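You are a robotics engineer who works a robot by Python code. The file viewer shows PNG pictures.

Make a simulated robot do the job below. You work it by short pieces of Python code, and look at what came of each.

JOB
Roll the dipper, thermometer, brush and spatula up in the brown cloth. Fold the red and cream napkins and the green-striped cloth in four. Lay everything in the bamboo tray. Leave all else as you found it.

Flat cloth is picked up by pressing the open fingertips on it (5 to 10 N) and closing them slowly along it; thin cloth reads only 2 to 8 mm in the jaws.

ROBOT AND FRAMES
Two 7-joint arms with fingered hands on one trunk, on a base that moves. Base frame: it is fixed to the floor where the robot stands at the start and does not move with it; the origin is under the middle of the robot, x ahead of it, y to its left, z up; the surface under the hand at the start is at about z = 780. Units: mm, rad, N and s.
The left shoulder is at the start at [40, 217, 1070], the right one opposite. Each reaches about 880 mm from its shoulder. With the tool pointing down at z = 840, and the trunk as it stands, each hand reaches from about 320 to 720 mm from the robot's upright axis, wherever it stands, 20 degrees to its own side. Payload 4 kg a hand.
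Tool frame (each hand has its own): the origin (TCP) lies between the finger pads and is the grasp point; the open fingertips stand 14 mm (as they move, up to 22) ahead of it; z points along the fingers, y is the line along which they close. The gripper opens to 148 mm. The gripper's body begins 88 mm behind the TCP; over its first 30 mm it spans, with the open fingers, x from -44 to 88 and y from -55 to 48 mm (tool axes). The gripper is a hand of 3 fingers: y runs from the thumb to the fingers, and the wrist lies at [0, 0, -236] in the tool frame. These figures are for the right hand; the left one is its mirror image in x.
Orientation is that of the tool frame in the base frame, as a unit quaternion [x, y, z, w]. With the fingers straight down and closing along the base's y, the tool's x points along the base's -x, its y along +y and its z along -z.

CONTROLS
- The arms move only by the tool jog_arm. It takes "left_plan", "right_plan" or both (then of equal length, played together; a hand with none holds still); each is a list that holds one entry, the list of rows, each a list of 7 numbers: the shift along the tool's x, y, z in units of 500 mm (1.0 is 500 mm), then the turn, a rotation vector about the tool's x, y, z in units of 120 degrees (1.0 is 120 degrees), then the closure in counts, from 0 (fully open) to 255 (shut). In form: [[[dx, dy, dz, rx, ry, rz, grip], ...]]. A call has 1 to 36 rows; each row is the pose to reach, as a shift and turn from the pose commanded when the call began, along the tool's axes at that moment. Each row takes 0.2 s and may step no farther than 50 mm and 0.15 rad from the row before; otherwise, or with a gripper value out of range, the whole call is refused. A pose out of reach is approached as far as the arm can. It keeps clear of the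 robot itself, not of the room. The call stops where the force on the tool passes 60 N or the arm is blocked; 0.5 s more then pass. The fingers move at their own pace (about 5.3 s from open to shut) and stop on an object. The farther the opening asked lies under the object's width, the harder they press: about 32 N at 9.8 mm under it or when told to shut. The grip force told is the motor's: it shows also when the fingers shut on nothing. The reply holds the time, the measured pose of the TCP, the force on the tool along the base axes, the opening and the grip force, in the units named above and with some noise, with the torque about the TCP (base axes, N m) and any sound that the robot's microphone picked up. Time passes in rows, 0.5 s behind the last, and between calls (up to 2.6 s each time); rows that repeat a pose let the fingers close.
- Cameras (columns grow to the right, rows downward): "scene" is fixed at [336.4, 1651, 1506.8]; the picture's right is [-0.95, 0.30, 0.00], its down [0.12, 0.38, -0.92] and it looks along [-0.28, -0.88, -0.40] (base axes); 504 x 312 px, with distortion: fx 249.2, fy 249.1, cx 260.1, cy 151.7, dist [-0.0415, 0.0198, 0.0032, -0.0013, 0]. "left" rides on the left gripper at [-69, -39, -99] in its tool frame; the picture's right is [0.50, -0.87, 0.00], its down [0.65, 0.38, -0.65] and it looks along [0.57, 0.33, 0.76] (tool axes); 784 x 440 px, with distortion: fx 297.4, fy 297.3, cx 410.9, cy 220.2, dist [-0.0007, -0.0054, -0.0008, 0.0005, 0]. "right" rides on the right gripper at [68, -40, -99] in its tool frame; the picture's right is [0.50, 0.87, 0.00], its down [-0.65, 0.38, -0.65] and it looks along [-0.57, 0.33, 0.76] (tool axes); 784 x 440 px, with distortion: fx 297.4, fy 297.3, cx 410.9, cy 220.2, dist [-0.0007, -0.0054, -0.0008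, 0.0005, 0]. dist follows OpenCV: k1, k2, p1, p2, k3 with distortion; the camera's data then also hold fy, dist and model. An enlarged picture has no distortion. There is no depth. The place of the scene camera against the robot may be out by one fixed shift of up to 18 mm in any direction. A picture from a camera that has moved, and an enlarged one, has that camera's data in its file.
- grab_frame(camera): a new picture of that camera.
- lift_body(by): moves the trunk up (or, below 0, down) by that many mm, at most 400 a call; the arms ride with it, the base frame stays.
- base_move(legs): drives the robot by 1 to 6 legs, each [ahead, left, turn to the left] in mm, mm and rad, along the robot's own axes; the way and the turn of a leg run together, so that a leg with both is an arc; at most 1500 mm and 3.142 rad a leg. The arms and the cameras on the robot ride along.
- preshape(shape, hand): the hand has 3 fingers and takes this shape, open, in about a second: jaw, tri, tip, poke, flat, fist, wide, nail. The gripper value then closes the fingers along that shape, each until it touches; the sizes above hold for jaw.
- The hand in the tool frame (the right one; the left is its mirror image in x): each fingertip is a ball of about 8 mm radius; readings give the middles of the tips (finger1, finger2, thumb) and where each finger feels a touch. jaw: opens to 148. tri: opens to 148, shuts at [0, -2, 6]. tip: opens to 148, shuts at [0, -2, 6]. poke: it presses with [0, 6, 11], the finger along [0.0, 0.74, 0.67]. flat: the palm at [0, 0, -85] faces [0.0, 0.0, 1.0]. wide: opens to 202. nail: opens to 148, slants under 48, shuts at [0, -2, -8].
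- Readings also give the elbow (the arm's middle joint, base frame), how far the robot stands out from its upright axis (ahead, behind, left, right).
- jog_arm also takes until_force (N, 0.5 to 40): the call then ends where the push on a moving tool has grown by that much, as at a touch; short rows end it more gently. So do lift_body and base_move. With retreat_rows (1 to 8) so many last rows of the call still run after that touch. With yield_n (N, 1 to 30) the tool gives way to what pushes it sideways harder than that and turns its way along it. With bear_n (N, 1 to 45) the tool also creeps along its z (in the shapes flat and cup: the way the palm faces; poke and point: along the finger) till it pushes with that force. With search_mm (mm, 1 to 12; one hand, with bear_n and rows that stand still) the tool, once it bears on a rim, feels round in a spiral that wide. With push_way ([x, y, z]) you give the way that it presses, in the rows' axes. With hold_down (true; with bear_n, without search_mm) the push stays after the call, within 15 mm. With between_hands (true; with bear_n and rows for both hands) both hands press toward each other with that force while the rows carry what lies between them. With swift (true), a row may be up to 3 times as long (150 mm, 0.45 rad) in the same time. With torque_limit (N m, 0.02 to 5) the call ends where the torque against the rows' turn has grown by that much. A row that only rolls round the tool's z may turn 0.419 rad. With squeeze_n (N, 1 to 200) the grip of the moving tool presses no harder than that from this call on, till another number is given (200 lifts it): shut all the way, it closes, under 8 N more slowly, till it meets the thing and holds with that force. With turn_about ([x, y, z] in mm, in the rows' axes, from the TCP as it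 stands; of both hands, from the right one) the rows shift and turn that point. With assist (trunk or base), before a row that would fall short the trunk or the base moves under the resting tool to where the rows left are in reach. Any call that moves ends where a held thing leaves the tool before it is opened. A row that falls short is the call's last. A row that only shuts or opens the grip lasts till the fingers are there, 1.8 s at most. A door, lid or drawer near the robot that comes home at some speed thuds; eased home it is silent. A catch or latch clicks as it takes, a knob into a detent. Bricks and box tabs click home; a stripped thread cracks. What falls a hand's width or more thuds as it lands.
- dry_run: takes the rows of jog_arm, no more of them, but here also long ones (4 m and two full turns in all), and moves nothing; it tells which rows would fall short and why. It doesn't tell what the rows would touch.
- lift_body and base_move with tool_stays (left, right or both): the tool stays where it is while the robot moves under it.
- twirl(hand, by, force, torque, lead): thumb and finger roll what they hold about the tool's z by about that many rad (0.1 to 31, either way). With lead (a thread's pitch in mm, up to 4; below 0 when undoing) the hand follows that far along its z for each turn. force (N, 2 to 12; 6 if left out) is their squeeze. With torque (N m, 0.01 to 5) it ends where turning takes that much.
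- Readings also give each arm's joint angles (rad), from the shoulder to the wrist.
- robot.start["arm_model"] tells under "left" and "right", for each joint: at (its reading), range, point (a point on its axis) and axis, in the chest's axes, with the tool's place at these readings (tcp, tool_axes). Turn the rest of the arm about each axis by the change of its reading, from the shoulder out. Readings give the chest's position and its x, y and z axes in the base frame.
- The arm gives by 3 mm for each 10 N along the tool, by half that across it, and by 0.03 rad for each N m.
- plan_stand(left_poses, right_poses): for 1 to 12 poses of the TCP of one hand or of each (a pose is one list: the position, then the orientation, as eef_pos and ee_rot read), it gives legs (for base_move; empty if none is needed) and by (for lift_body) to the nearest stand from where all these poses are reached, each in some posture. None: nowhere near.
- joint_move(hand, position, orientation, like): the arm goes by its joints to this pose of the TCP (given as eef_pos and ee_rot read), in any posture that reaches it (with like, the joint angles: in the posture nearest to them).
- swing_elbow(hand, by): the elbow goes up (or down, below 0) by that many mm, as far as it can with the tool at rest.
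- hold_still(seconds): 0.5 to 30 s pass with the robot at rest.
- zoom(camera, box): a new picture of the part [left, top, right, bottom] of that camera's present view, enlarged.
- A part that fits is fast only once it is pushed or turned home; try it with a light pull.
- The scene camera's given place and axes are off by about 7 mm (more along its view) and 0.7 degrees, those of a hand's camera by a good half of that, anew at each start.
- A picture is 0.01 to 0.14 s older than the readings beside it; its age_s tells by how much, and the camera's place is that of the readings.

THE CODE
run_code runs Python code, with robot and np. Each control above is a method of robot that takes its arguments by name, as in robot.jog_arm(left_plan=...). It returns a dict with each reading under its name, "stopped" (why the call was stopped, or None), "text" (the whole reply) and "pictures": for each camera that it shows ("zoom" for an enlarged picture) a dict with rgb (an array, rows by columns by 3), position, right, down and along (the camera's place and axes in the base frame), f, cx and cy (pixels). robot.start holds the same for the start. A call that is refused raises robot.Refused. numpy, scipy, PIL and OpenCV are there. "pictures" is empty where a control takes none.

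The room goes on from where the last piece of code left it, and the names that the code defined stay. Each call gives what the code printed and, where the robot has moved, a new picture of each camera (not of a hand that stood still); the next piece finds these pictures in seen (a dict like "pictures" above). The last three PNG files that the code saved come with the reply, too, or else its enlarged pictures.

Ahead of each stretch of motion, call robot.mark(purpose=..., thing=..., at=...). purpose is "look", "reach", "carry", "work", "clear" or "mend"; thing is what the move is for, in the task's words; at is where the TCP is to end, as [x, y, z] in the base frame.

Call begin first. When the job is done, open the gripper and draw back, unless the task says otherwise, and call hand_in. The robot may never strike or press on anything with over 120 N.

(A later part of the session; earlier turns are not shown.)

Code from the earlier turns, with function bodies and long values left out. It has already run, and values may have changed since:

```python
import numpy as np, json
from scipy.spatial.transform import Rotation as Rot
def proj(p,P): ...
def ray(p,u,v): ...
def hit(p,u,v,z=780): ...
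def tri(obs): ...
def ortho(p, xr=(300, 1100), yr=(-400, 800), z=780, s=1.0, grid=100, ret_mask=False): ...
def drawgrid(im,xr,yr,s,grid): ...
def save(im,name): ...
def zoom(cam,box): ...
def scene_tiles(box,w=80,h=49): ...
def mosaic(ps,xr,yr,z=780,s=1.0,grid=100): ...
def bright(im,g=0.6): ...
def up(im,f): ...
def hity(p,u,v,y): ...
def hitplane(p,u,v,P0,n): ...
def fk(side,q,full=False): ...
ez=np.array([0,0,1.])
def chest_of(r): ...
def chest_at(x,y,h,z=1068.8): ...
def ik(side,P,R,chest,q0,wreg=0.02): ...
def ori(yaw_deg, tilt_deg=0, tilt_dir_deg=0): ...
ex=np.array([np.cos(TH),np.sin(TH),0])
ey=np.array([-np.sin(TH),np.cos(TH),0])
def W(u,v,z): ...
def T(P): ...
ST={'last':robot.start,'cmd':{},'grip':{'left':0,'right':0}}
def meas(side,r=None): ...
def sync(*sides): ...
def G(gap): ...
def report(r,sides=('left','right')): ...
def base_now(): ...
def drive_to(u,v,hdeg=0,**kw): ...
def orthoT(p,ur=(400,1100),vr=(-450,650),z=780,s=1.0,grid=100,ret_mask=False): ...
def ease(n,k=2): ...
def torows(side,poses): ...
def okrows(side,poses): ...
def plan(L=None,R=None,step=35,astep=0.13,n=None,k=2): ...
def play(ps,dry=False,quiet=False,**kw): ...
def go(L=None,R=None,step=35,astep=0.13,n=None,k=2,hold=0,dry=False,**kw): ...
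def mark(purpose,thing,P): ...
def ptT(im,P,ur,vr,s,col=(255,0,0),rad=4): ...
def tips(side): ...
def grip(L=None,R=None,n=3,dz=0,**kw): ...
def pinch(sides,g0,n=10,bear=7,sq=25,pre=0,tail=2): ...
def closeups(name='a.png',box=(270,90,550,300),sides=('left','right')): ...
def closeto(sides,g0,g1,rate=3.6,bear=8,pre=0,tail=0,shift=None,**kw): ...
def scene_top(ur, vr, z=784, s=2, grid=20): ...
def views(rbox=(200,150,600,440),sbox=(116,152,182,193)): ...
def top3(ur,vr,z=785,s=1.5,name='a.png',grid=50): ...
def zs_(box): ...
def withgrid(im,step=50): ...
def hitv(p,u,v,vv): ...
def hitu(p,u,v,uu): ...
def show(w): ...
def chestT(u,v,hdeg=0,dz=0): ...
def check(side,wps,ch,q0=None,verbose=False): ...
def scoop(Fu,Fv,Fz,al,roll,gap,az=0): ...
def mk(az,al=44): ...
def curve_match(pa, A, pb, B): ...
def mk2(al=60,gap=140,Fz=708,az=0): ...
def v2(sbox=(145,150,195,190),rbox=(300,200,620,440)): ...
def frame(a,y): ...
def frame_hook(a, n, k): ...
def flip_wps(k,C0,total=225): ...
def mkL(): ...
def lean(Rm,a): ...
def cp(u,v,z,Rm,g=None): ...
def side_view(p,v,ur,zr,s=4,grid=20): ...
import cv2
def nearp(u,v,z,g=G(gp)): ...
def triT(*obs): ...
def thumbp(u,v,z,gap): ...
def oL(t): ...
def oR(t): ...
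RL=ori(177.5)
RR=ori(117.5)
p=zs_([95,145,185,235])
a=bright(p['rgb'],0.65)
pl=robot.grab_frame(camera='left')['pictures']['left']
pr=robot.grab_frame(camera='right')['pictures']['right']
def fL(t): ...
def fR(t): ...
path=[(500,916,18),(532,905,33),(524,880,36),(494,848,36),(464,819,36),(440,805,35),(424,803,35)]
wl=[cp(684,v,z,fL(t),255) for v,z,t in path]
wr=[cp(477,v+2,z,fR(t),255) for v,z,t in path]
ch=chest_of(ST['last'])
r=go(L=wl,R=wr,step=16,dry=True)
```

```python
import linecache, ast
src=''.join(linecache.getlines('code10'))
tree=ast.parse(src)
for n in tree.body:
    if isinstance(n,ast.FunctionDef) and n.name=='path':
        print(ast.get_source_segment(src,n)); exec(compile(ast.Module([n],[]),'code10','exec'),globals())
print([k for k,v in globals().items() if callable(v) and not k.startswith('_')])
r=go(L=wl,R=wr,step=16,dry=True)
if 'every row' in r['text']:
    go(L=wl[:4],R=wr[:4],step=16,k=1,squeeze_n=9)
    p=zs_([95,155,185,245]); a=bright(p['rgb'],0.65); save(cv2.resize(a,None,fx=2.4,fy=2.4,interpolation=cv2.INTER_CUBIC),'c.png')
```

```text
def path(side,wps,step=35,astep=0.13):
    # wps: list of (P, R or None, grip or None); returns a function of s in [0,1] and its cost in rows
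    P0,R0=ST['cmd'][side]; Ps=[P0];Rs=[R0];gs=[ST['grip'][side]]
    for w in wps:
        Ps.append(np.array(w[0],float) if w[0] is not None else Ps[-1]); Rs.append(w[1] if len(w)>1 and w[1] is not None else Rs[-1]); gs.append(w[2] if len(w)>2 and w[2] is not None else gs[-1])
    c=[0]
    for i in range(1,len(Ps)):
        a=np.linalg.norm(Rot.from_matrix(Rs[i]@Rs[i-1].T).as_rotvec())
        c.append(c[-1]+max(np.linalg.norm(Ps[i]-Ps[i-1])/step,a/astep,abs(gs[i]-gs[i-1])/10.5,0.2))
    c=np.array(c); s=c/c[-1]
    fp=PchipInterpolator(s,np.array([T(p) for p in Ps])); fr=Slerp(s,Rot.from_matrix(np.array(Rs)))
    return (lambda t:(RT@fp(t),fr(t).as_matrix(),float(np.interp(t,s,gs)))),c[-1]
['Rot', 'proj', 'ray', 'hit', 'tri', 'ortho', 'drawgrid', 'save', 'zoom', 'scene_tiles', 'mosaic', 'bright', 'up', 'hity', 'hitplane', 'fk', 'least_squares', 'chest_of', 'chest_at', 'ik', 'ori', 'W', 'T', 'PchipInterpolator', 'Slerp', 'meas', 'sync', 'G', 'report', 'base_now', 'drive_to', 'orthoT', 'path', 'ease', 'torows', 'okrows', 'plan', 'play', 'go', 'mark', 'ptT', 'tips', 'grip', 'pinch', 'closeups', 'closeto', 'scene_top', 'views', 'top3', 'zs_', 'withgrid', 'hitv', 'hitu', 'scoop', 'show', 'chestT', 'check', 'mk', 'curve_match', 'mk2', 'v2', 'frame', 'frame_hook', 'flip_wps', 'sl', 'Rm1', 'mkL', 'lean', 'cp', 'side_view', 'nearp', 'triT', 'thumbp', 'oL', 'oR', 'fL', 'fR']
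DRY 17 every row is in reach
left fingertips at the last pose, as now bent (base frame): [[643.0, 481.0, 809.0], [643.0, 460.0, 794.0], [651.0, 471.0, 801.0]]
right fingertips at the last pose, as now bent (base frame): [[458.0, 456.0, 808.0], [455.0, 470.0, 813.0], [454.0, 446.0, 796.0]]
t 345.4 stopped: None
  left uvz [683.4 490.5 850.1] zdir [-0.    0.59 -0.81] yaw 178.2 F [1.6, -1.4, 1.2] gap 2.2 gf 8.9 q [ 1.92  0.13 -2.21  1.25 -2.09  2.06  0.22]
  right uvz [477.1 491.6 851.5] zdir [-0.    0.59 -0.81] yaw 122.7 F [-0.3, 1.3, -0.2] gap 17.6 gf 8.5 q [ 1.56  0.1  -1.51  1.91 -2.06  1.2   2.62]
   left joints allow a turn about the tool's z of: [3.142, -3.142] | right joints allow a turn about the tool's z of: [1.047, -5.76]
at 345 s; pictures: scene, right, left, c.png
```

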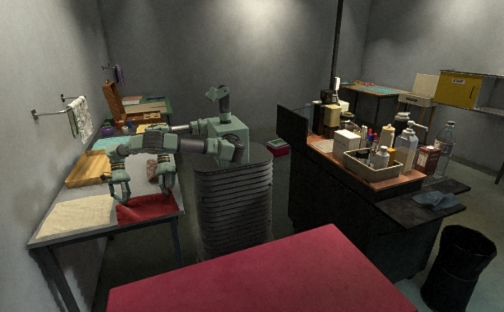

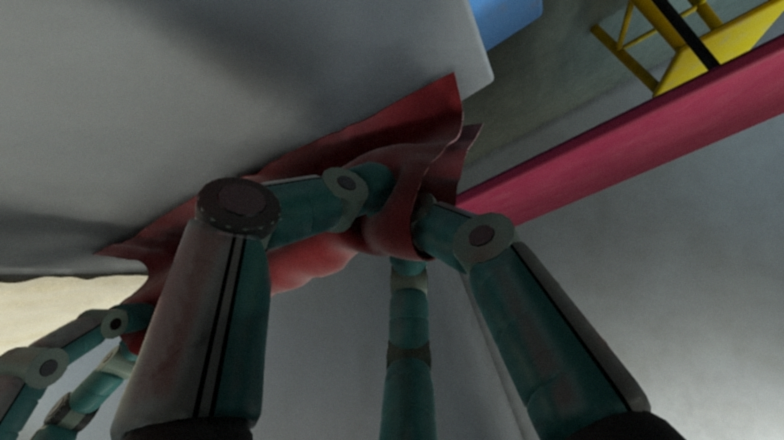

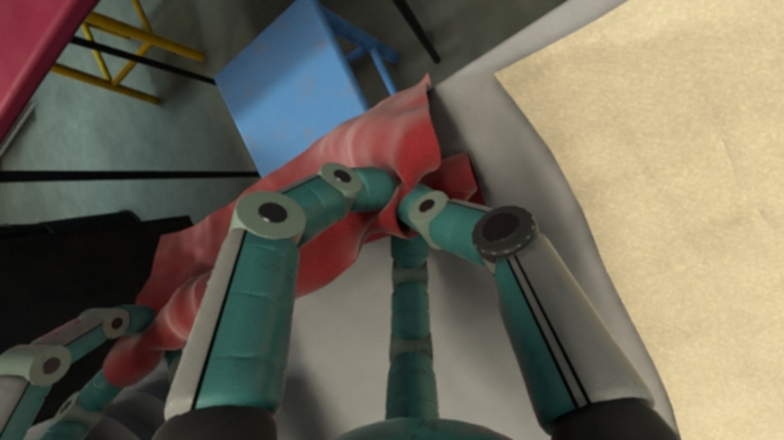

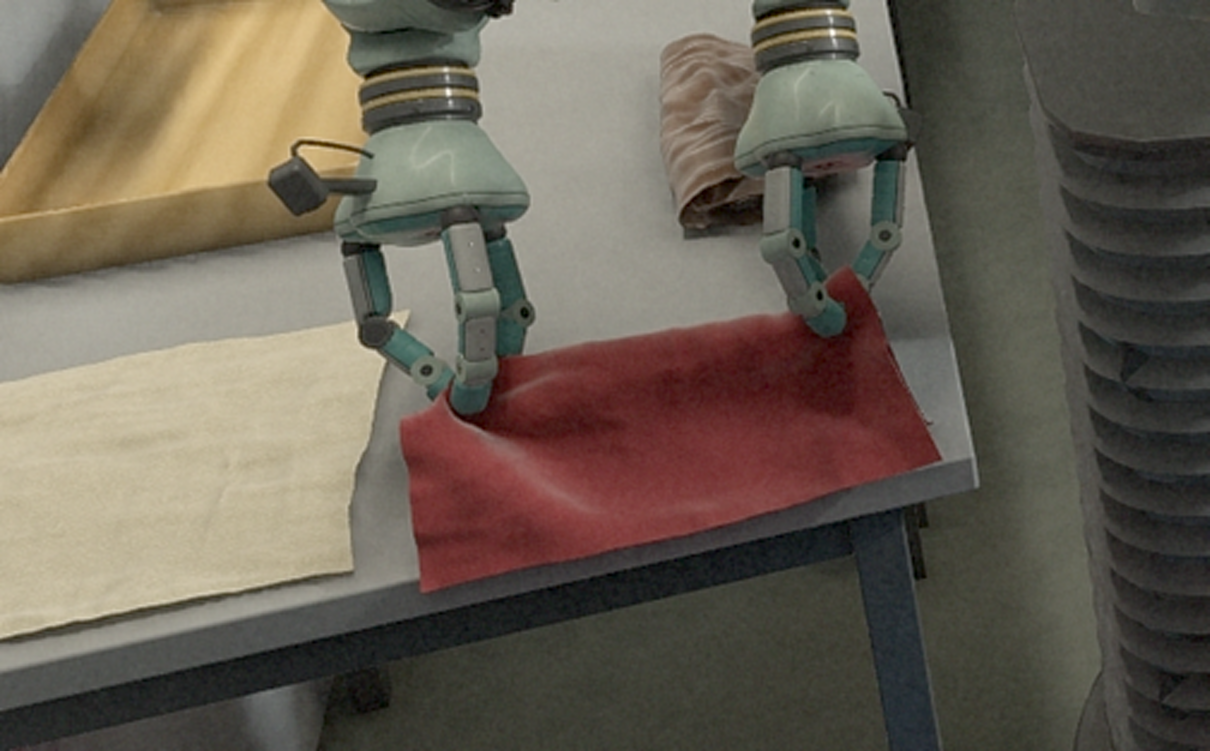

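```python
pl=robot.grab_frame(camera='left')['pictures']['left'];pr=robot.grab_frame(camera='right')['pictures']['right']
print('R near corner',T(hit(pr,455,73,784)).round(0),' R (95,253)',T(hit(pr,95,253,784)).round(0),' R (245,180)',T(hit(pr,245,180,784)).round(0))
print('L (470,155)',T(hit(pl,470,155,784)).round(0),'L (485,203)',T(hit(pl,485,203,784)).round(0),'L(440,160)',T(hit(pl,440,160,784)).round(0))
zl=zoom('left',[330,50,570,260]); zr=zoom('right',[40,120,330,360])
save(np.vstack([bright(zl['rgb'],0.55),bright(zr['rgb'],0.5)]),'b.png')
```

```text
R near corner [438. 520. 784.]  R (95,253) [700. 469. 784.]  R (245,180) [575. 495. 784.]
L (470,155) [709. 506. 784.] L (485,203) [704. 476. 784.] L(440,160) [691. 512. 784.]
at 346 s; pictures: b.png
```

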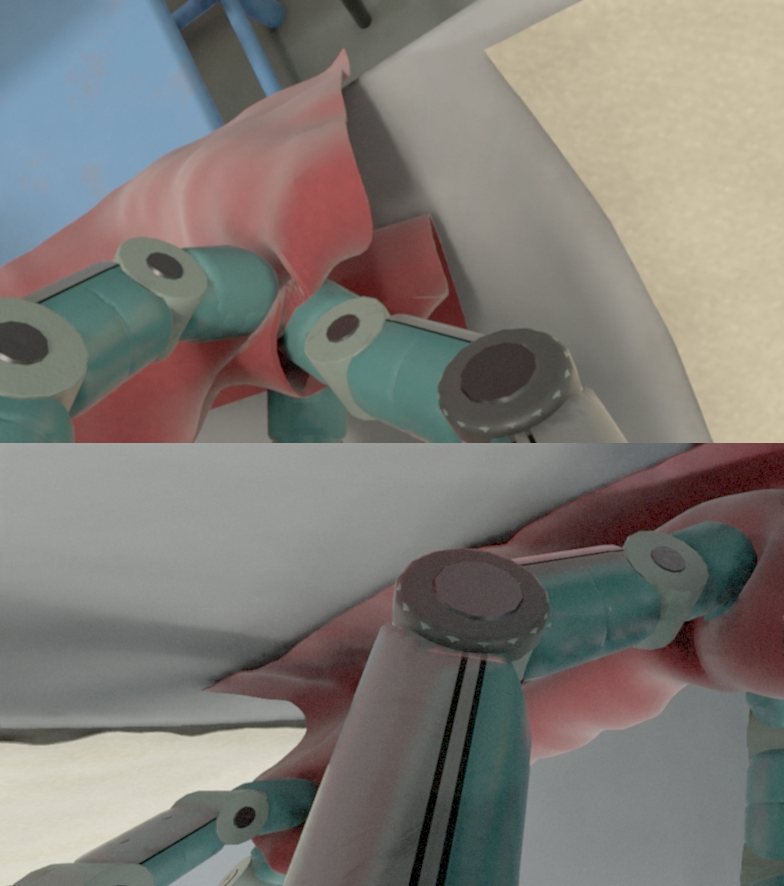

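```python
mark('mend','lay the doubled red napkin with both halves trailing',W(684,424,808))
pts=[(512,884,36),(565,898,34),(612,884,33),(620,852,33),(592,834,35),(540,820,35),(480,809,35),(440,804,35),(424,803,35)]
wl=[cp(684,v,z,fL(t),255) for v,z,t in pts]; wr=[cp(477,v+2,z,fR(t),255) for v,z,t in pts]
ch=chest_of(ST['last'])
print(check('left',wl,ch),check('right',wr,ch))
r=go(L=wl,R=wr,step=20,dry=True)
if 'every row' in r['text']:
    go(L=wl,R=wr,step=20,hold=1,squeeze_n=9)
    p=zs_([95,160,185,245]); a=bright(p['rgb'],0.65); save(cv2.resize(a,None,fx=2.4,fy=2.4,interpolation=cv2.INTER_CUBIC),'c.png')
    pl,pr=top3((400,800),(300,600),z=786,s=1.8,name='a.png')
```

```text
(np.float64(0.0), np.float64(0.31)) (np.float64(0.0), np.float64(0.12))
DRY 22 every row is in reach
left fingertips at the last pose, as now bent (base frame): [[643.0, 481.0, 809.0], [643.0, 460.0, 794.0], [651.0, 471.0, 801.0]]
right fingertips at the last pose, as now bent (base frame): [[458.0, 456.0, 808.0], [455.0, 470.0, 813.0], [454.0, 446.0, 796.0]]
t 351.4 stopped: None
  left uvz [683.7 421.2 804.7] zdir [-0.    0.57 -0.82] yaw 178.2 F [1.8, -1.2, 0.7] gap 2.2 gf 8.6 q [ 1.8  -0.02 -2.18  1.09 -2.09  2.05  0.26]
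  right uvz [476.9 422.4 806.9] zdir [ 0.    0.57 -0.82] yaw 122.2 F [-1.0, 1.7, -0.7] gap 17.6 gf 9.4 q [ 1.51  0.28 -1.59  2.07 -2.11  1.14  2.62]
   left joints allow a turn about the tool's z of: [3.316, -3.142] | right joints allow a turn about the tool's z of: [1.047, -6.283]
at 351 s; pictures: scene, right, left, c.png, a.png
```

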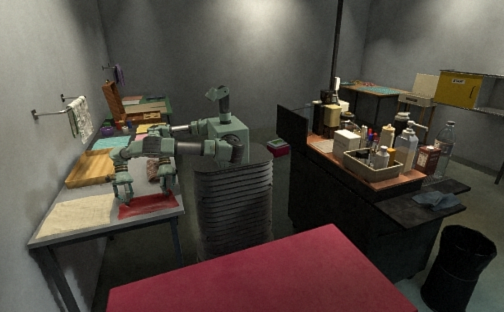

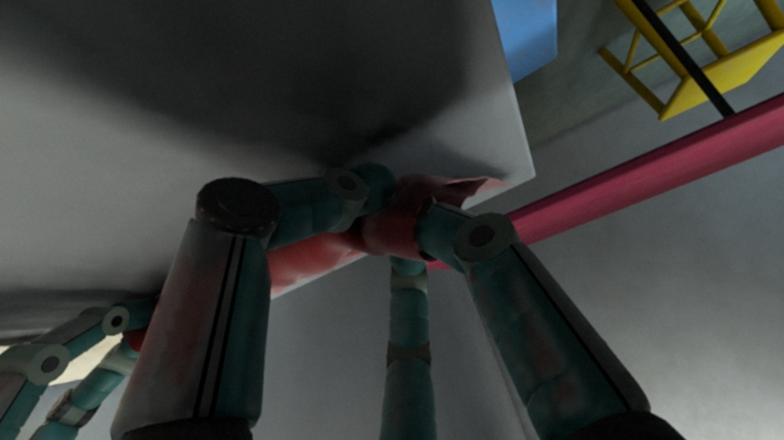

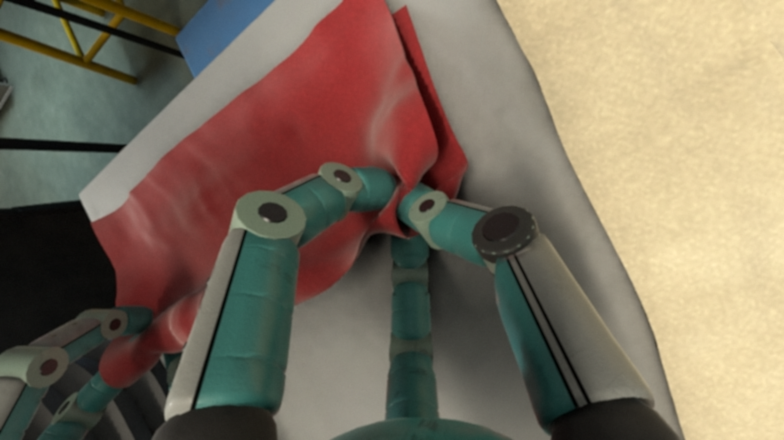

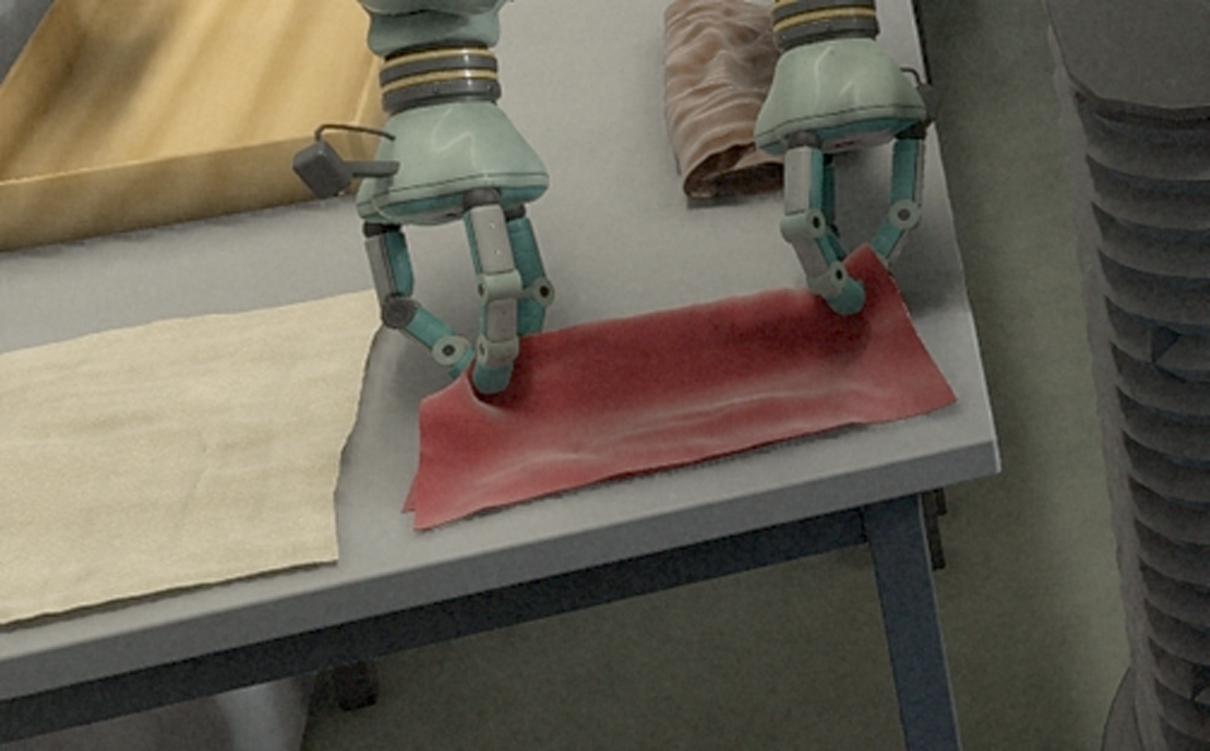

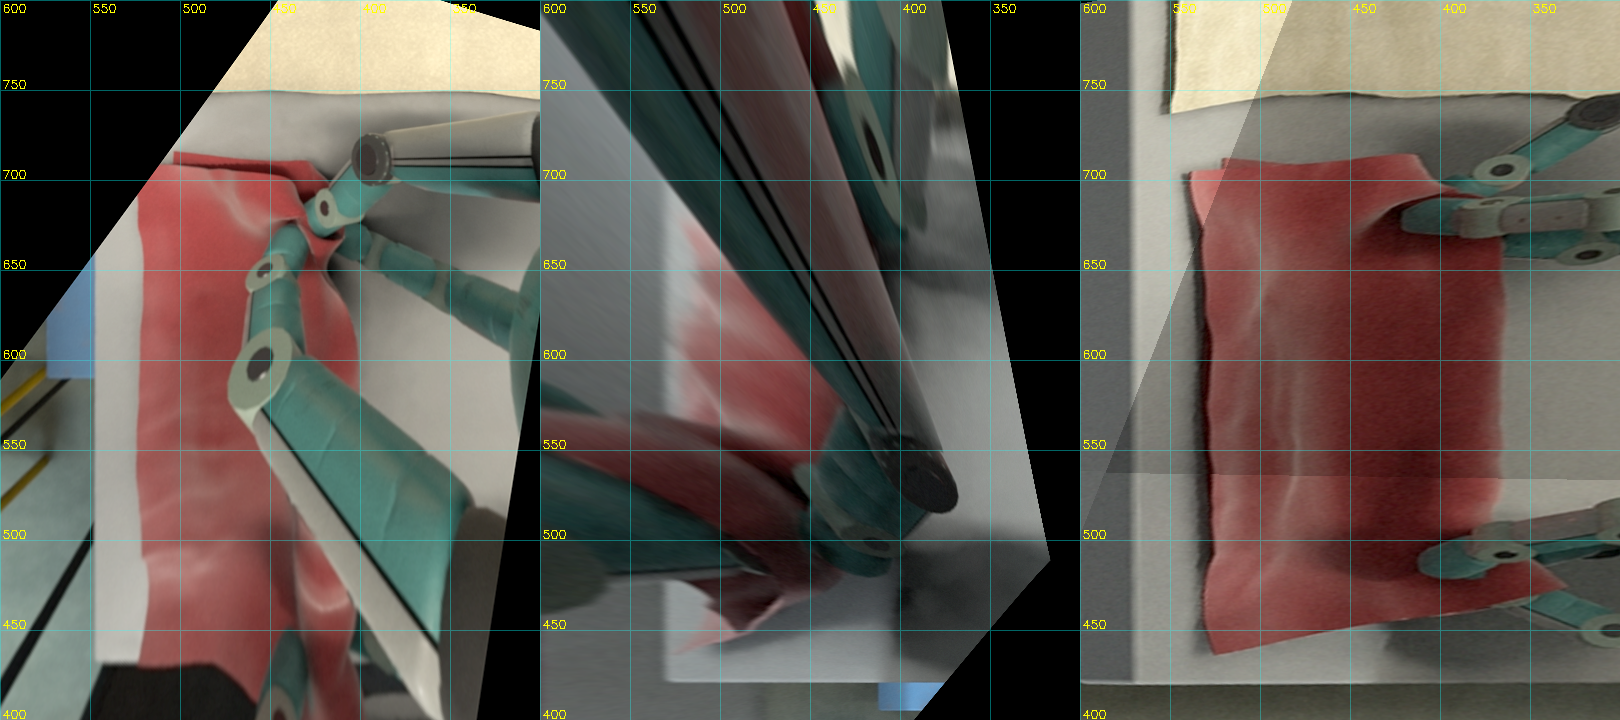

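```python
mark('clear','the red napkin folded in half',W(700,370,850))
Pl,Rl=ST['cmd']['left']; Pr,Rr=ST['cmd']['right']
ps={'left':[],'right':[]}
for i in range(1,11):
    f=min(1,i/9)
    ps['left'].append((Pl+f*(8*ex+10*ez-4*ey),Rl,G(50))); ps['right'].append((Pr+f*(-14*ex+10*ez-4*ey),Rr,G(56)))
play(ps,quiet=True,squeeze_n=9)
go(L=[cp(700,398,816,fL(35),G(50)),cp(700,372,835,fL(30),G(50))],R=[cp(452,400,816,fR(35),G(56)),cp(450,372,835,fR(30),G(56))],step=10,hold=1)
p=zs_([95,160,185,245]); a=bright(p['rgb'],0.65); save(cv2.resize(a,None,fx=2.4,fy=2.4,interpolation=cv2.INTER_CUBIC),'c.png')
pl,pr=top3((400,800),(300,600),z=788,s=1.8,name='a.png')
```

```text
t 356.0 stopped: None
  left uvz [699.9 369.1 837.4] zdir [-0.    0.5  -0.86] yaw 178.0 F [1.4, -0.9, 1.0] gap 50.1 gf 0.1 q [ 1.81 -0.14 -2.16  0.85 -2.02  2.09  0.12]
  right uvz [450.3 368.7 838.5] zdir [ 0.    0.5  -0.86] yaw 120.6 F [-0.8, 1.4, -0.9] gap 55.7 gf 0.1 q [ 1.6   0.38 -1.57  2.23 -2.05  1.24  2.65]
   left joints allow a turn about the tool's z of: [3.142, -3.142] | right joints allow a turn about the tool's z of: [1.047, -5.934]
at 356 s; pictures: scene, right, left, c.png, a.png
```

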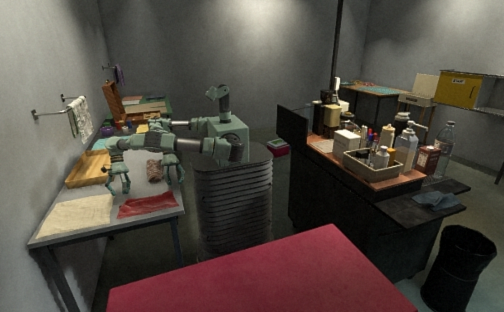

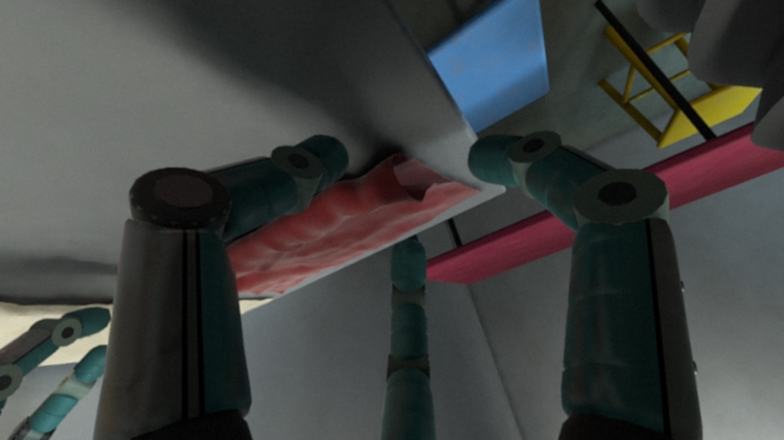

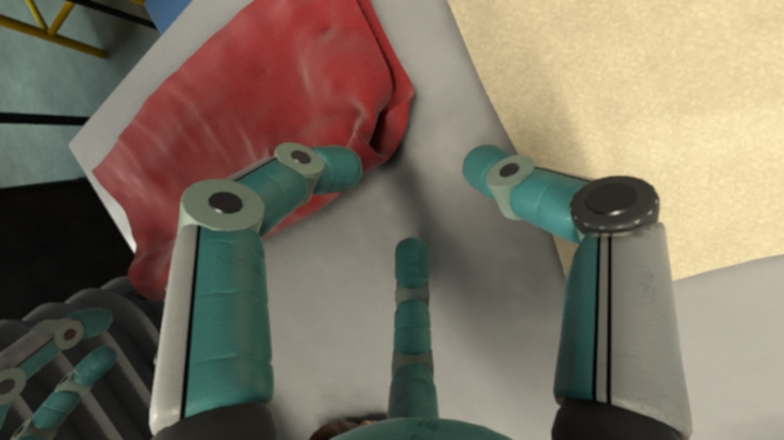

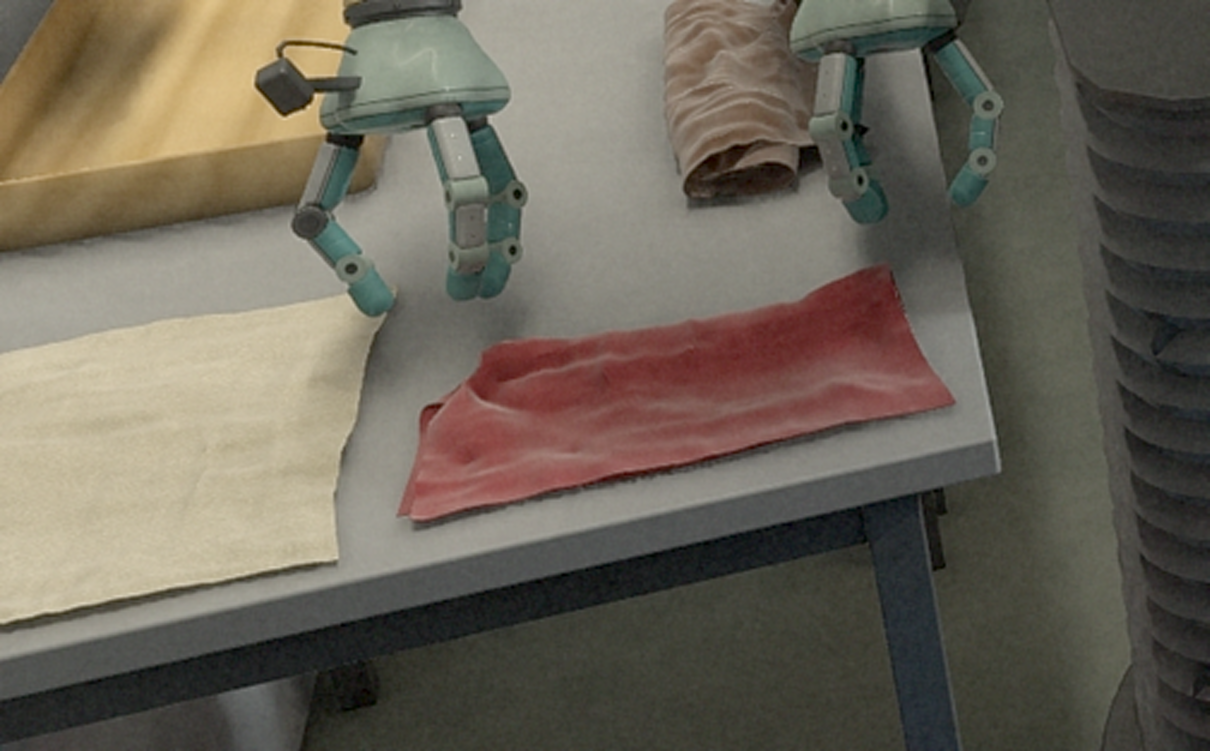

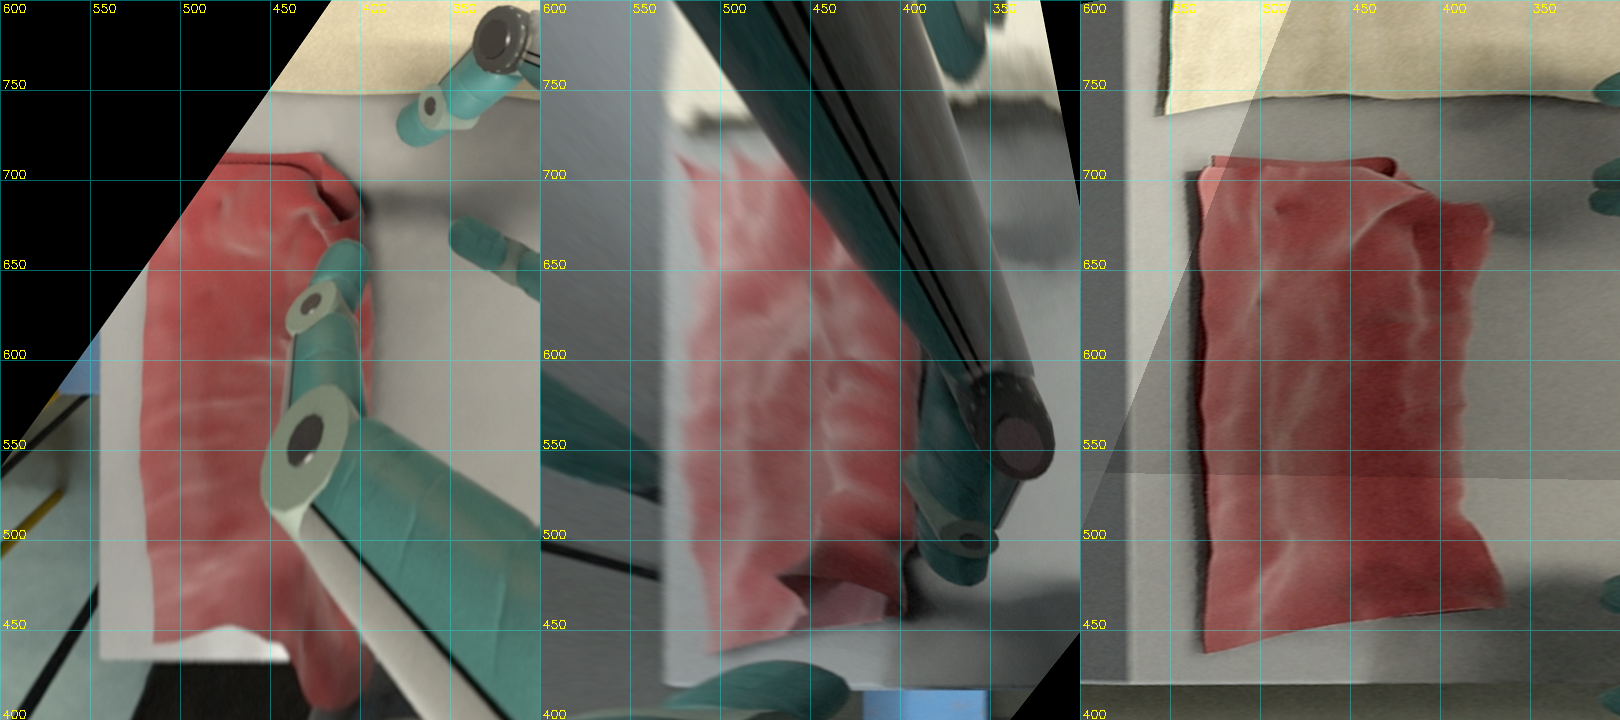

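```python
ch=chestT(25,300,0,-45)
wl=[(W(578,531,840),ori(270)),(W(578,531,796),ori(270)),(W(578,511,796),ori(270)),(W(560,530,910),ori(270,8,270)),(W(372,545,900),ori(270,8,270)),(W(372,545,845),ori(270,8,270)),(W(490,545,803),ori(270,8,270))]
wr=[(W(578,388,840),ori(90)),(W(578,388,796),ori(90)),(W(578,408,796),ori(90)),(W(560,427,910),ori(90,8,90)),(W(372,442,900),ori(90,8,90)),(W(372,442,845),ori(90,8,90)),(W(490,442,803),ori(90,8,90))]
print(check('left',wl,ch,verbose=True),check('right',wr,ch,verbose=True))
for sep,ln in ((143,0),(112,0),(103,0),(103,5),(103,9)):
    r=go(L=[(W(640,520,880),ori(230),G(40)),(W(600,460+sep/2,860),ori(270,ln,270),G(10))],R=[(W(500,370,880),ori(100),G(40)),(W(600,460-sep/2,860),ori(90,ln,90),G(10))],dry=True)
```

```text
[ 1.68  0.66 -1.6   1.5  -2.14  1.98  1.75] 0.0 0.0 elbow [ 370.  717. 1059.]
   [ 1.59  0.67 -1.59  1.51 -2.16  1.91  1.8 ] 0.0 0.0 elbow [ 371.  718. 1032.]
   [ 1.59  0.63 -1.58  1.51 -2.17  1.91  1.84] 0.0 0.0 elbow [ 378.  706. 1031.]
   [ 1.76  0.73 -1.51  1.52 -2.03  2.05  1.7 ] 0.0 0.0 elbow [ 351.  738. 1084.]
   [ 1.73  1.08 -1.35  2.29 -1.9   2.04  2.14] 0.0 0.0 elbow [ 260.  824. 1064.]
   [ 1.6   1.1  -1.4   2.34 -1.99  1.91  2.2 ] 0.0 0.0 elbow [ 256.  829. 1036.]
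   [ 1.54  0.93 -1.5   1.9  -2.06  1.83  1.97] 0.0 0.0 elbow [ 309.  790. 1021.]
   [ 1.76 -0.13 -1.77  0.96 -1.86  1.81  2.07] 0.0 0.0 elbow [ 418.  159. 1087.]
   [ 1.68 -0.12 -1.78  0.98 -1.89  1.75  2.12] 0.0 0.0 elbow [ 422.  158. 1059.]
   [ 1.67 -0.19 -1.78  0.89 -1.89  1.76  2.09] 0.0 0.0 elbow [ 417.  181. 1056.]
   [ 1.84 -0.13 -1.64  0.98 -1.8   1.82  2.11] 0.0 0.0 elbow [ 411.  159. 1118.]
   [ 1.8  -0.06 -1.45  1.76 -1.93  1.8   2.85] 0.0 0.0 elbow [ 418.  134. 1110.]
   [ 1.7  -0.06 -1.53  1.8  -2.01  1.74  2.91] 0.0 0.0 elbow [ 425.  135. 1073.]
   [ 1.63 -0.07 -1.62  1.39 -1.99  1.67  2.52] 0.0 0.0 elbow [ 427.  137. 1046.]
(np.float64(0.0), np.float64(0.18)) (np.float64(0.0), np.float64(0.09))
DRY 16 every row is in reach
left fingertips at the last pose, as now bent (base frame): [[534.0, 555.0, 851.0], [591.0, 559.0, 851.0], [558.0, 606.0, 851.0]]
right fingertips at the last pose, as now bent (base frame): [[539.0, 445.0, 853.0], [601.0, 450.0, 853.0], [574.0, 394.0, 853.0]]
DRY 16 every row is in reach
left fingertips at the last pose, as now bent (base frame): [[535.0, 540.0, 851.0], [592.0, 544.0, 851.0], [559.0, 590.0, 851.0]]
right fingertips at the last pose, as now bent (base frame): [[538.0, 461.0, 853.0], [600.0, 465.0, 853.0], [573.0, 409.0, 853.0]]
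DRY 16 every row is in reach
left fingertips at the last pose, as now bent (base frame): [[535.0, 535.0, 851.0], [592.0, 539.0, 851.0], [560.0, 586.0, 851.0]]
right fingertips at the last pose, as now bent (base frame): [[538.0, 465.0, 853.0], [600.0, 470.0, 853.0], [572.0, 414.0, 853.0]]
DRY 16 every row is in reach
left fingertips at the last pose, as now bent (base frame): [[535.0, 535.0, 853.0], [592.0, 539.0, 853.0], [560.0, 585.0, 848.0]]
right fingertips at the last pose, as now bent (base frame): [[538.0, 466.0, 854.0], [599.0, 470.0, 854.0], [572.0, 414.0, 850.0]]
DRY 16 every row is in reach
left fingertips at the last pose, as now bent (base frame): [[535.0, 534.0, 854.0], [592.0, 538.0, 854.0], [560.0, 585.0, 846.0]]
right fingertips at the last pose, as now bent (base frame): [[538.0, 466.0, 856.0], [599.0, 470.0, 856.0], [572.0, 415.0, 847.0]]
at 356 s; pictures: scene
```

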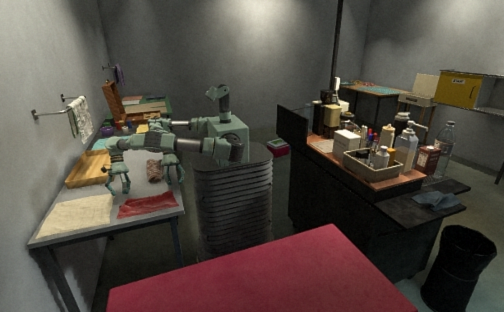

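```python
mark('reach','middle of the doubled red napkin',W(579,531,815))
drive_to(25,300,0)
RL=ori(150); RR=ori(210)
wl=[(W(612,440,868),ori(168,15,90),G(80)),(W(579,531,838),RL,G(80))]
wr=[(W(470,362,862),ori(165,15,90),G(80)),(W(579,386,838),RR,G(80))]
r=go(L=wl,R=wr,dry=True)
if 'every row' in r['text']:
    go(L=wl,R=wr,hold=1,squeeze_n=5)
    pl,pr=top3((400,760),(330,600),z=788,s=2.2,name='a.png')
    p=zs_([95,160,185,245]); a=bright(p['rgb'],0.65); save(cv2.resize(a,None,fx=2.4,fy=2.4,interpolation=cv2.INTER_CUBIC),'c.png')
```

```text
base uv [ 23.1 302.8] head -0.15
t 358.0 stopped: None
  left uvz [620.5 371.9 837.4] zdir [ 0.    0.5  -0.86] yaw 177.9 F [1.2, -1.0, 1.1] gap 50.1 gf 0.1 q [ 1.81 -0.14 -2.16  0.86 -2.02  2.09  0.12]
  right uvz [370.6 372.1 838.9] zdir [ 0.    0.5  -0.87] yaw 120.7 F [-1.3, 0.3, -0.3] gap 55.7 gf 0.1 q [ 1.61  0.37 -1.57  2.23 -2.05  1.25  2.65]
DRY 16 every row is in reach
left fingertips at the last pose, as now bent (base frame): [[537.0, 603.0, 832.0], [512.0, 552.0, 832.0], [569.0, 556.0, 832.0]]
right fingertips at the last pose, as now bent (base frame): [[553.0, 390.0, 832.0], [518.0, 442.0, 832.0], [580.0, 446.0, 832.0]]
t 362.6 stopped: None
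  left uvz [578.6 531.8 837.8] zdir [ 0. -0. -1.] yaw 150.1 F [-0.1, -0.1, 0.5] gap 79.5 gf 0.1 q [ 1.85  0.64 -1.9   1.52 -1.87  1.71 -0.21]
  right uvz [579.5 385.8 837.8] zdir [ 0.  0. -1.] yaw 209.9 F [0.1, -0.5, -0.5] gap 79.0 gf 0.1 q [ 1.83 -0.13 -1.93  1.01 -1.65  1.66  0.03]
   left joints allow a turn about the tool's z of: [2.793, -3.665] | right joints allow a turn about the tool's z of: [2.967, -2.967]
at 363 s; pictures: scene, right, left, a.png, c.png
```

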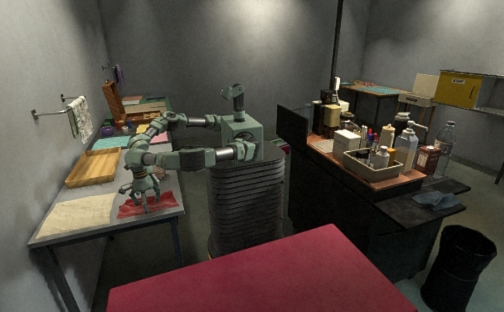

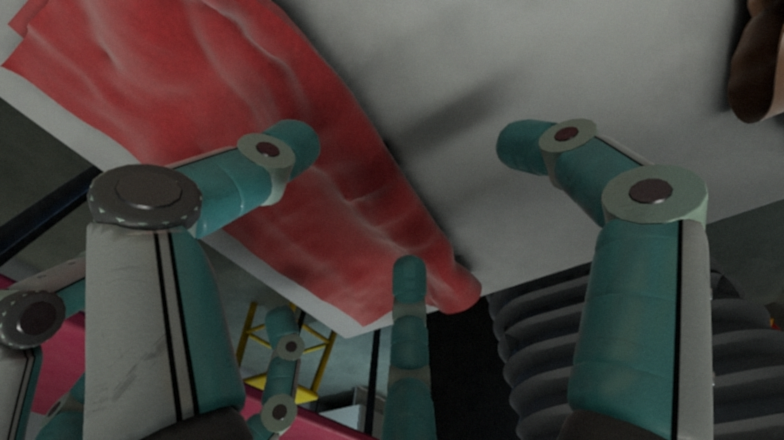

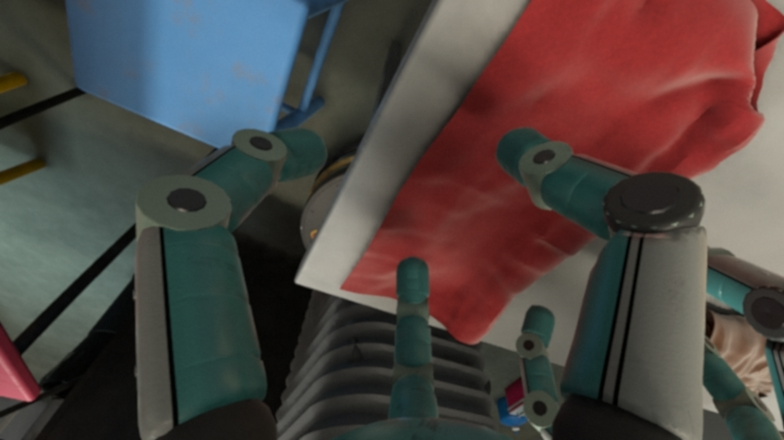

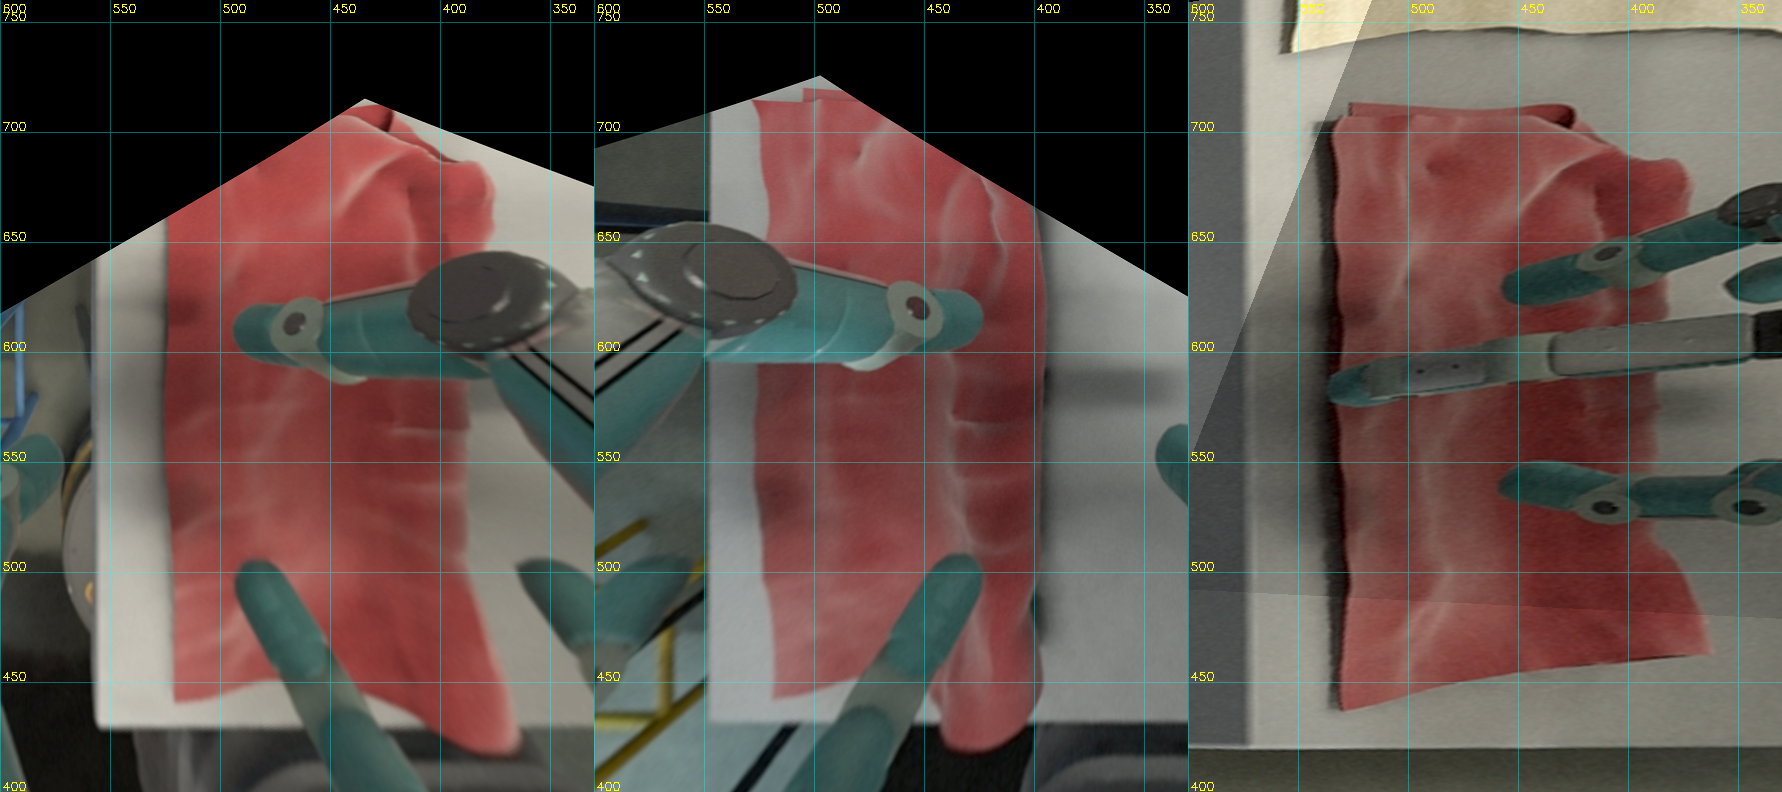

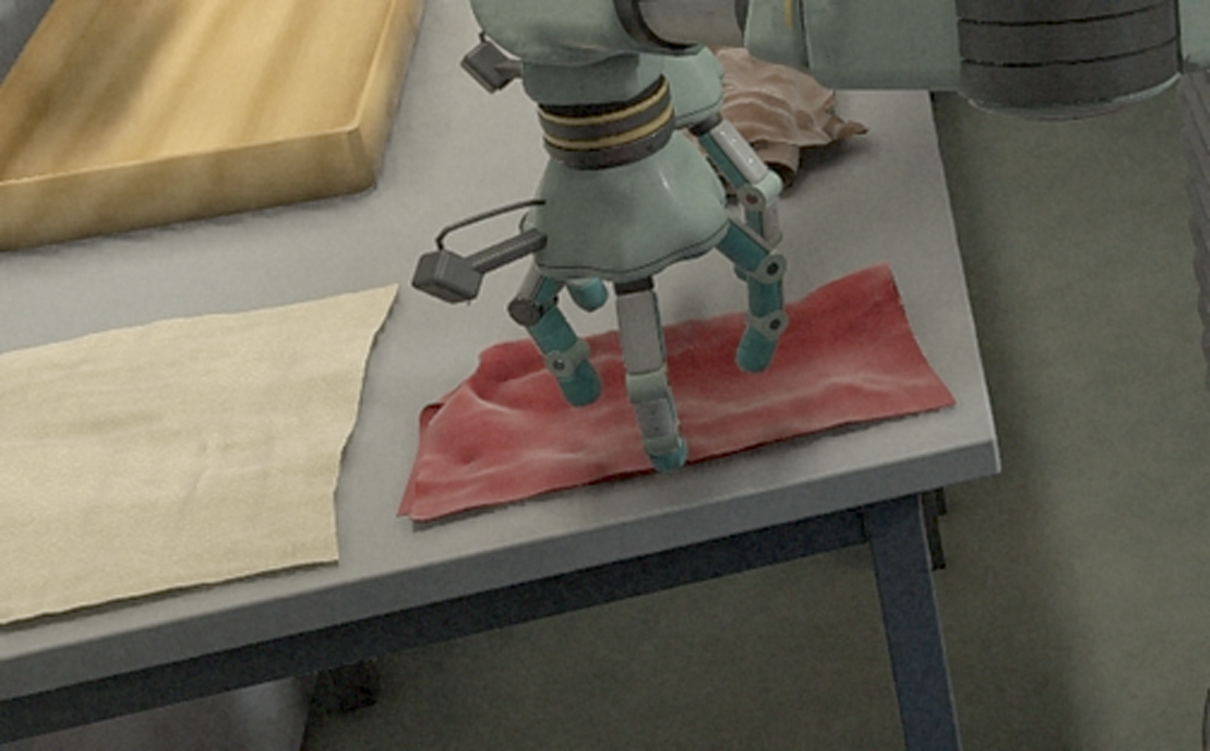

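```python
def ridge_pinch(gap,dirL,dirR,shift=19,leanmax=0,rows=21,extra=5,bear=7,sq=5):
    # both hands already just above the cloth; dirL/dirR: inward unit directions (base frame)
    r=grip(L=G(gap),R=G(gap),n=5,bear_n=bear,squeeze_n=sq,quiet=True)
    print('pressed',T(meas('left')[0]).round(1),T(meas('right')[0]).round(1),r['left_contact_force'],r['right_contact_force'])
    ps={}
    for s,d in (('left',dirL),('right',dirR)):
        P0,R0=ST['cmd'][s]; C=P0+6*R0[:,2]; out=[]
        for i in range(1,rows+extra+1):
            f=min(1,max(0,(i-1)/(rows-1))); a=np.radians(leanmax*max(0,(f-0.4)/0.6))
            Rm=Rot.from_rotvec(np.cross(-ez,d)*a).as_matrix()@R0
            out.append((C+f*shift*d-6*Rm[:,2],Rm,255))
        ps[s]=out
    r=play(ps,bear_n=bear,squeeze_n=sq)
    print([T(t).round(0) for t in tips('left')],[T(t).round(0) for t in tips('right')])
    return r
go(L=[(W(578,521,801),RL,G(80))],R=[(W(581,387,801),RR,G(80))],step=12,quiet=True)
r=ridge_pinch(80,-ey,ey,shift=19,leanmax=8,sq=6)
zl=zoom('left',[240,60,600,330]); zr=zoom('right',[230,60,590,330])
save(np.vstack([bright(zl['rgb'],0.55),bright(zr['rgb'],0.5)]),'b.png')
p=zs_([95,160,185,245]); a=bright(p['rgb'],0.65); save(cv2.resize(a,None,fx=2.4,fy=2.4,interpolation=cv2.INTER_CUBIC),'c.png')
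```

```text
pressed [577.7 520.7 795.4] [580.6 387.  795.3] [-0.1, 0.1, 5.9] [-0.6, -1.3, 8.6]
t 374.5 stopped: None
  left uvz [577.9 503.5 793.7] zdir [-0.   -0.14 -0.99] yaw 150.4 F [-0.5, 3.0, 7.2] gap 13.4 gf 6.0 q [ 1.7   0.66 -1.81  1.52 -1.83  1.57 -0.16]
  right uvz [581.1 404.3 791.6] zdir [ 0.    0.14 -0.99] yaw 209.6 F [0.5, -1.9, 6.5] gap 21.0 gf 6.1 q [ 1.71 -0.08 -1.87  1.05 -1.66  1.48  0.12]
   left_mean force: [-0.74, 2.93, 6.56] | left_touch: [[-8.9, 5.7, 11.3], -, -] | right_mean force: [-0.32, -1.94, 6.39] | left joints allow a turn about the tool's z of: [2.793, -3.665] | right joints allow a turn about the tool's z of: [2.967, -2.967]
[array([579., 517., 789.]), array([567., 500., 790.]), array([585., 499., 791.])] [array([579., 413., 791.]), array([562., 415., 790.]), array([596., 413., 790.])]
at 375 s; pictures: scene, right, left, b.png, c.png
```

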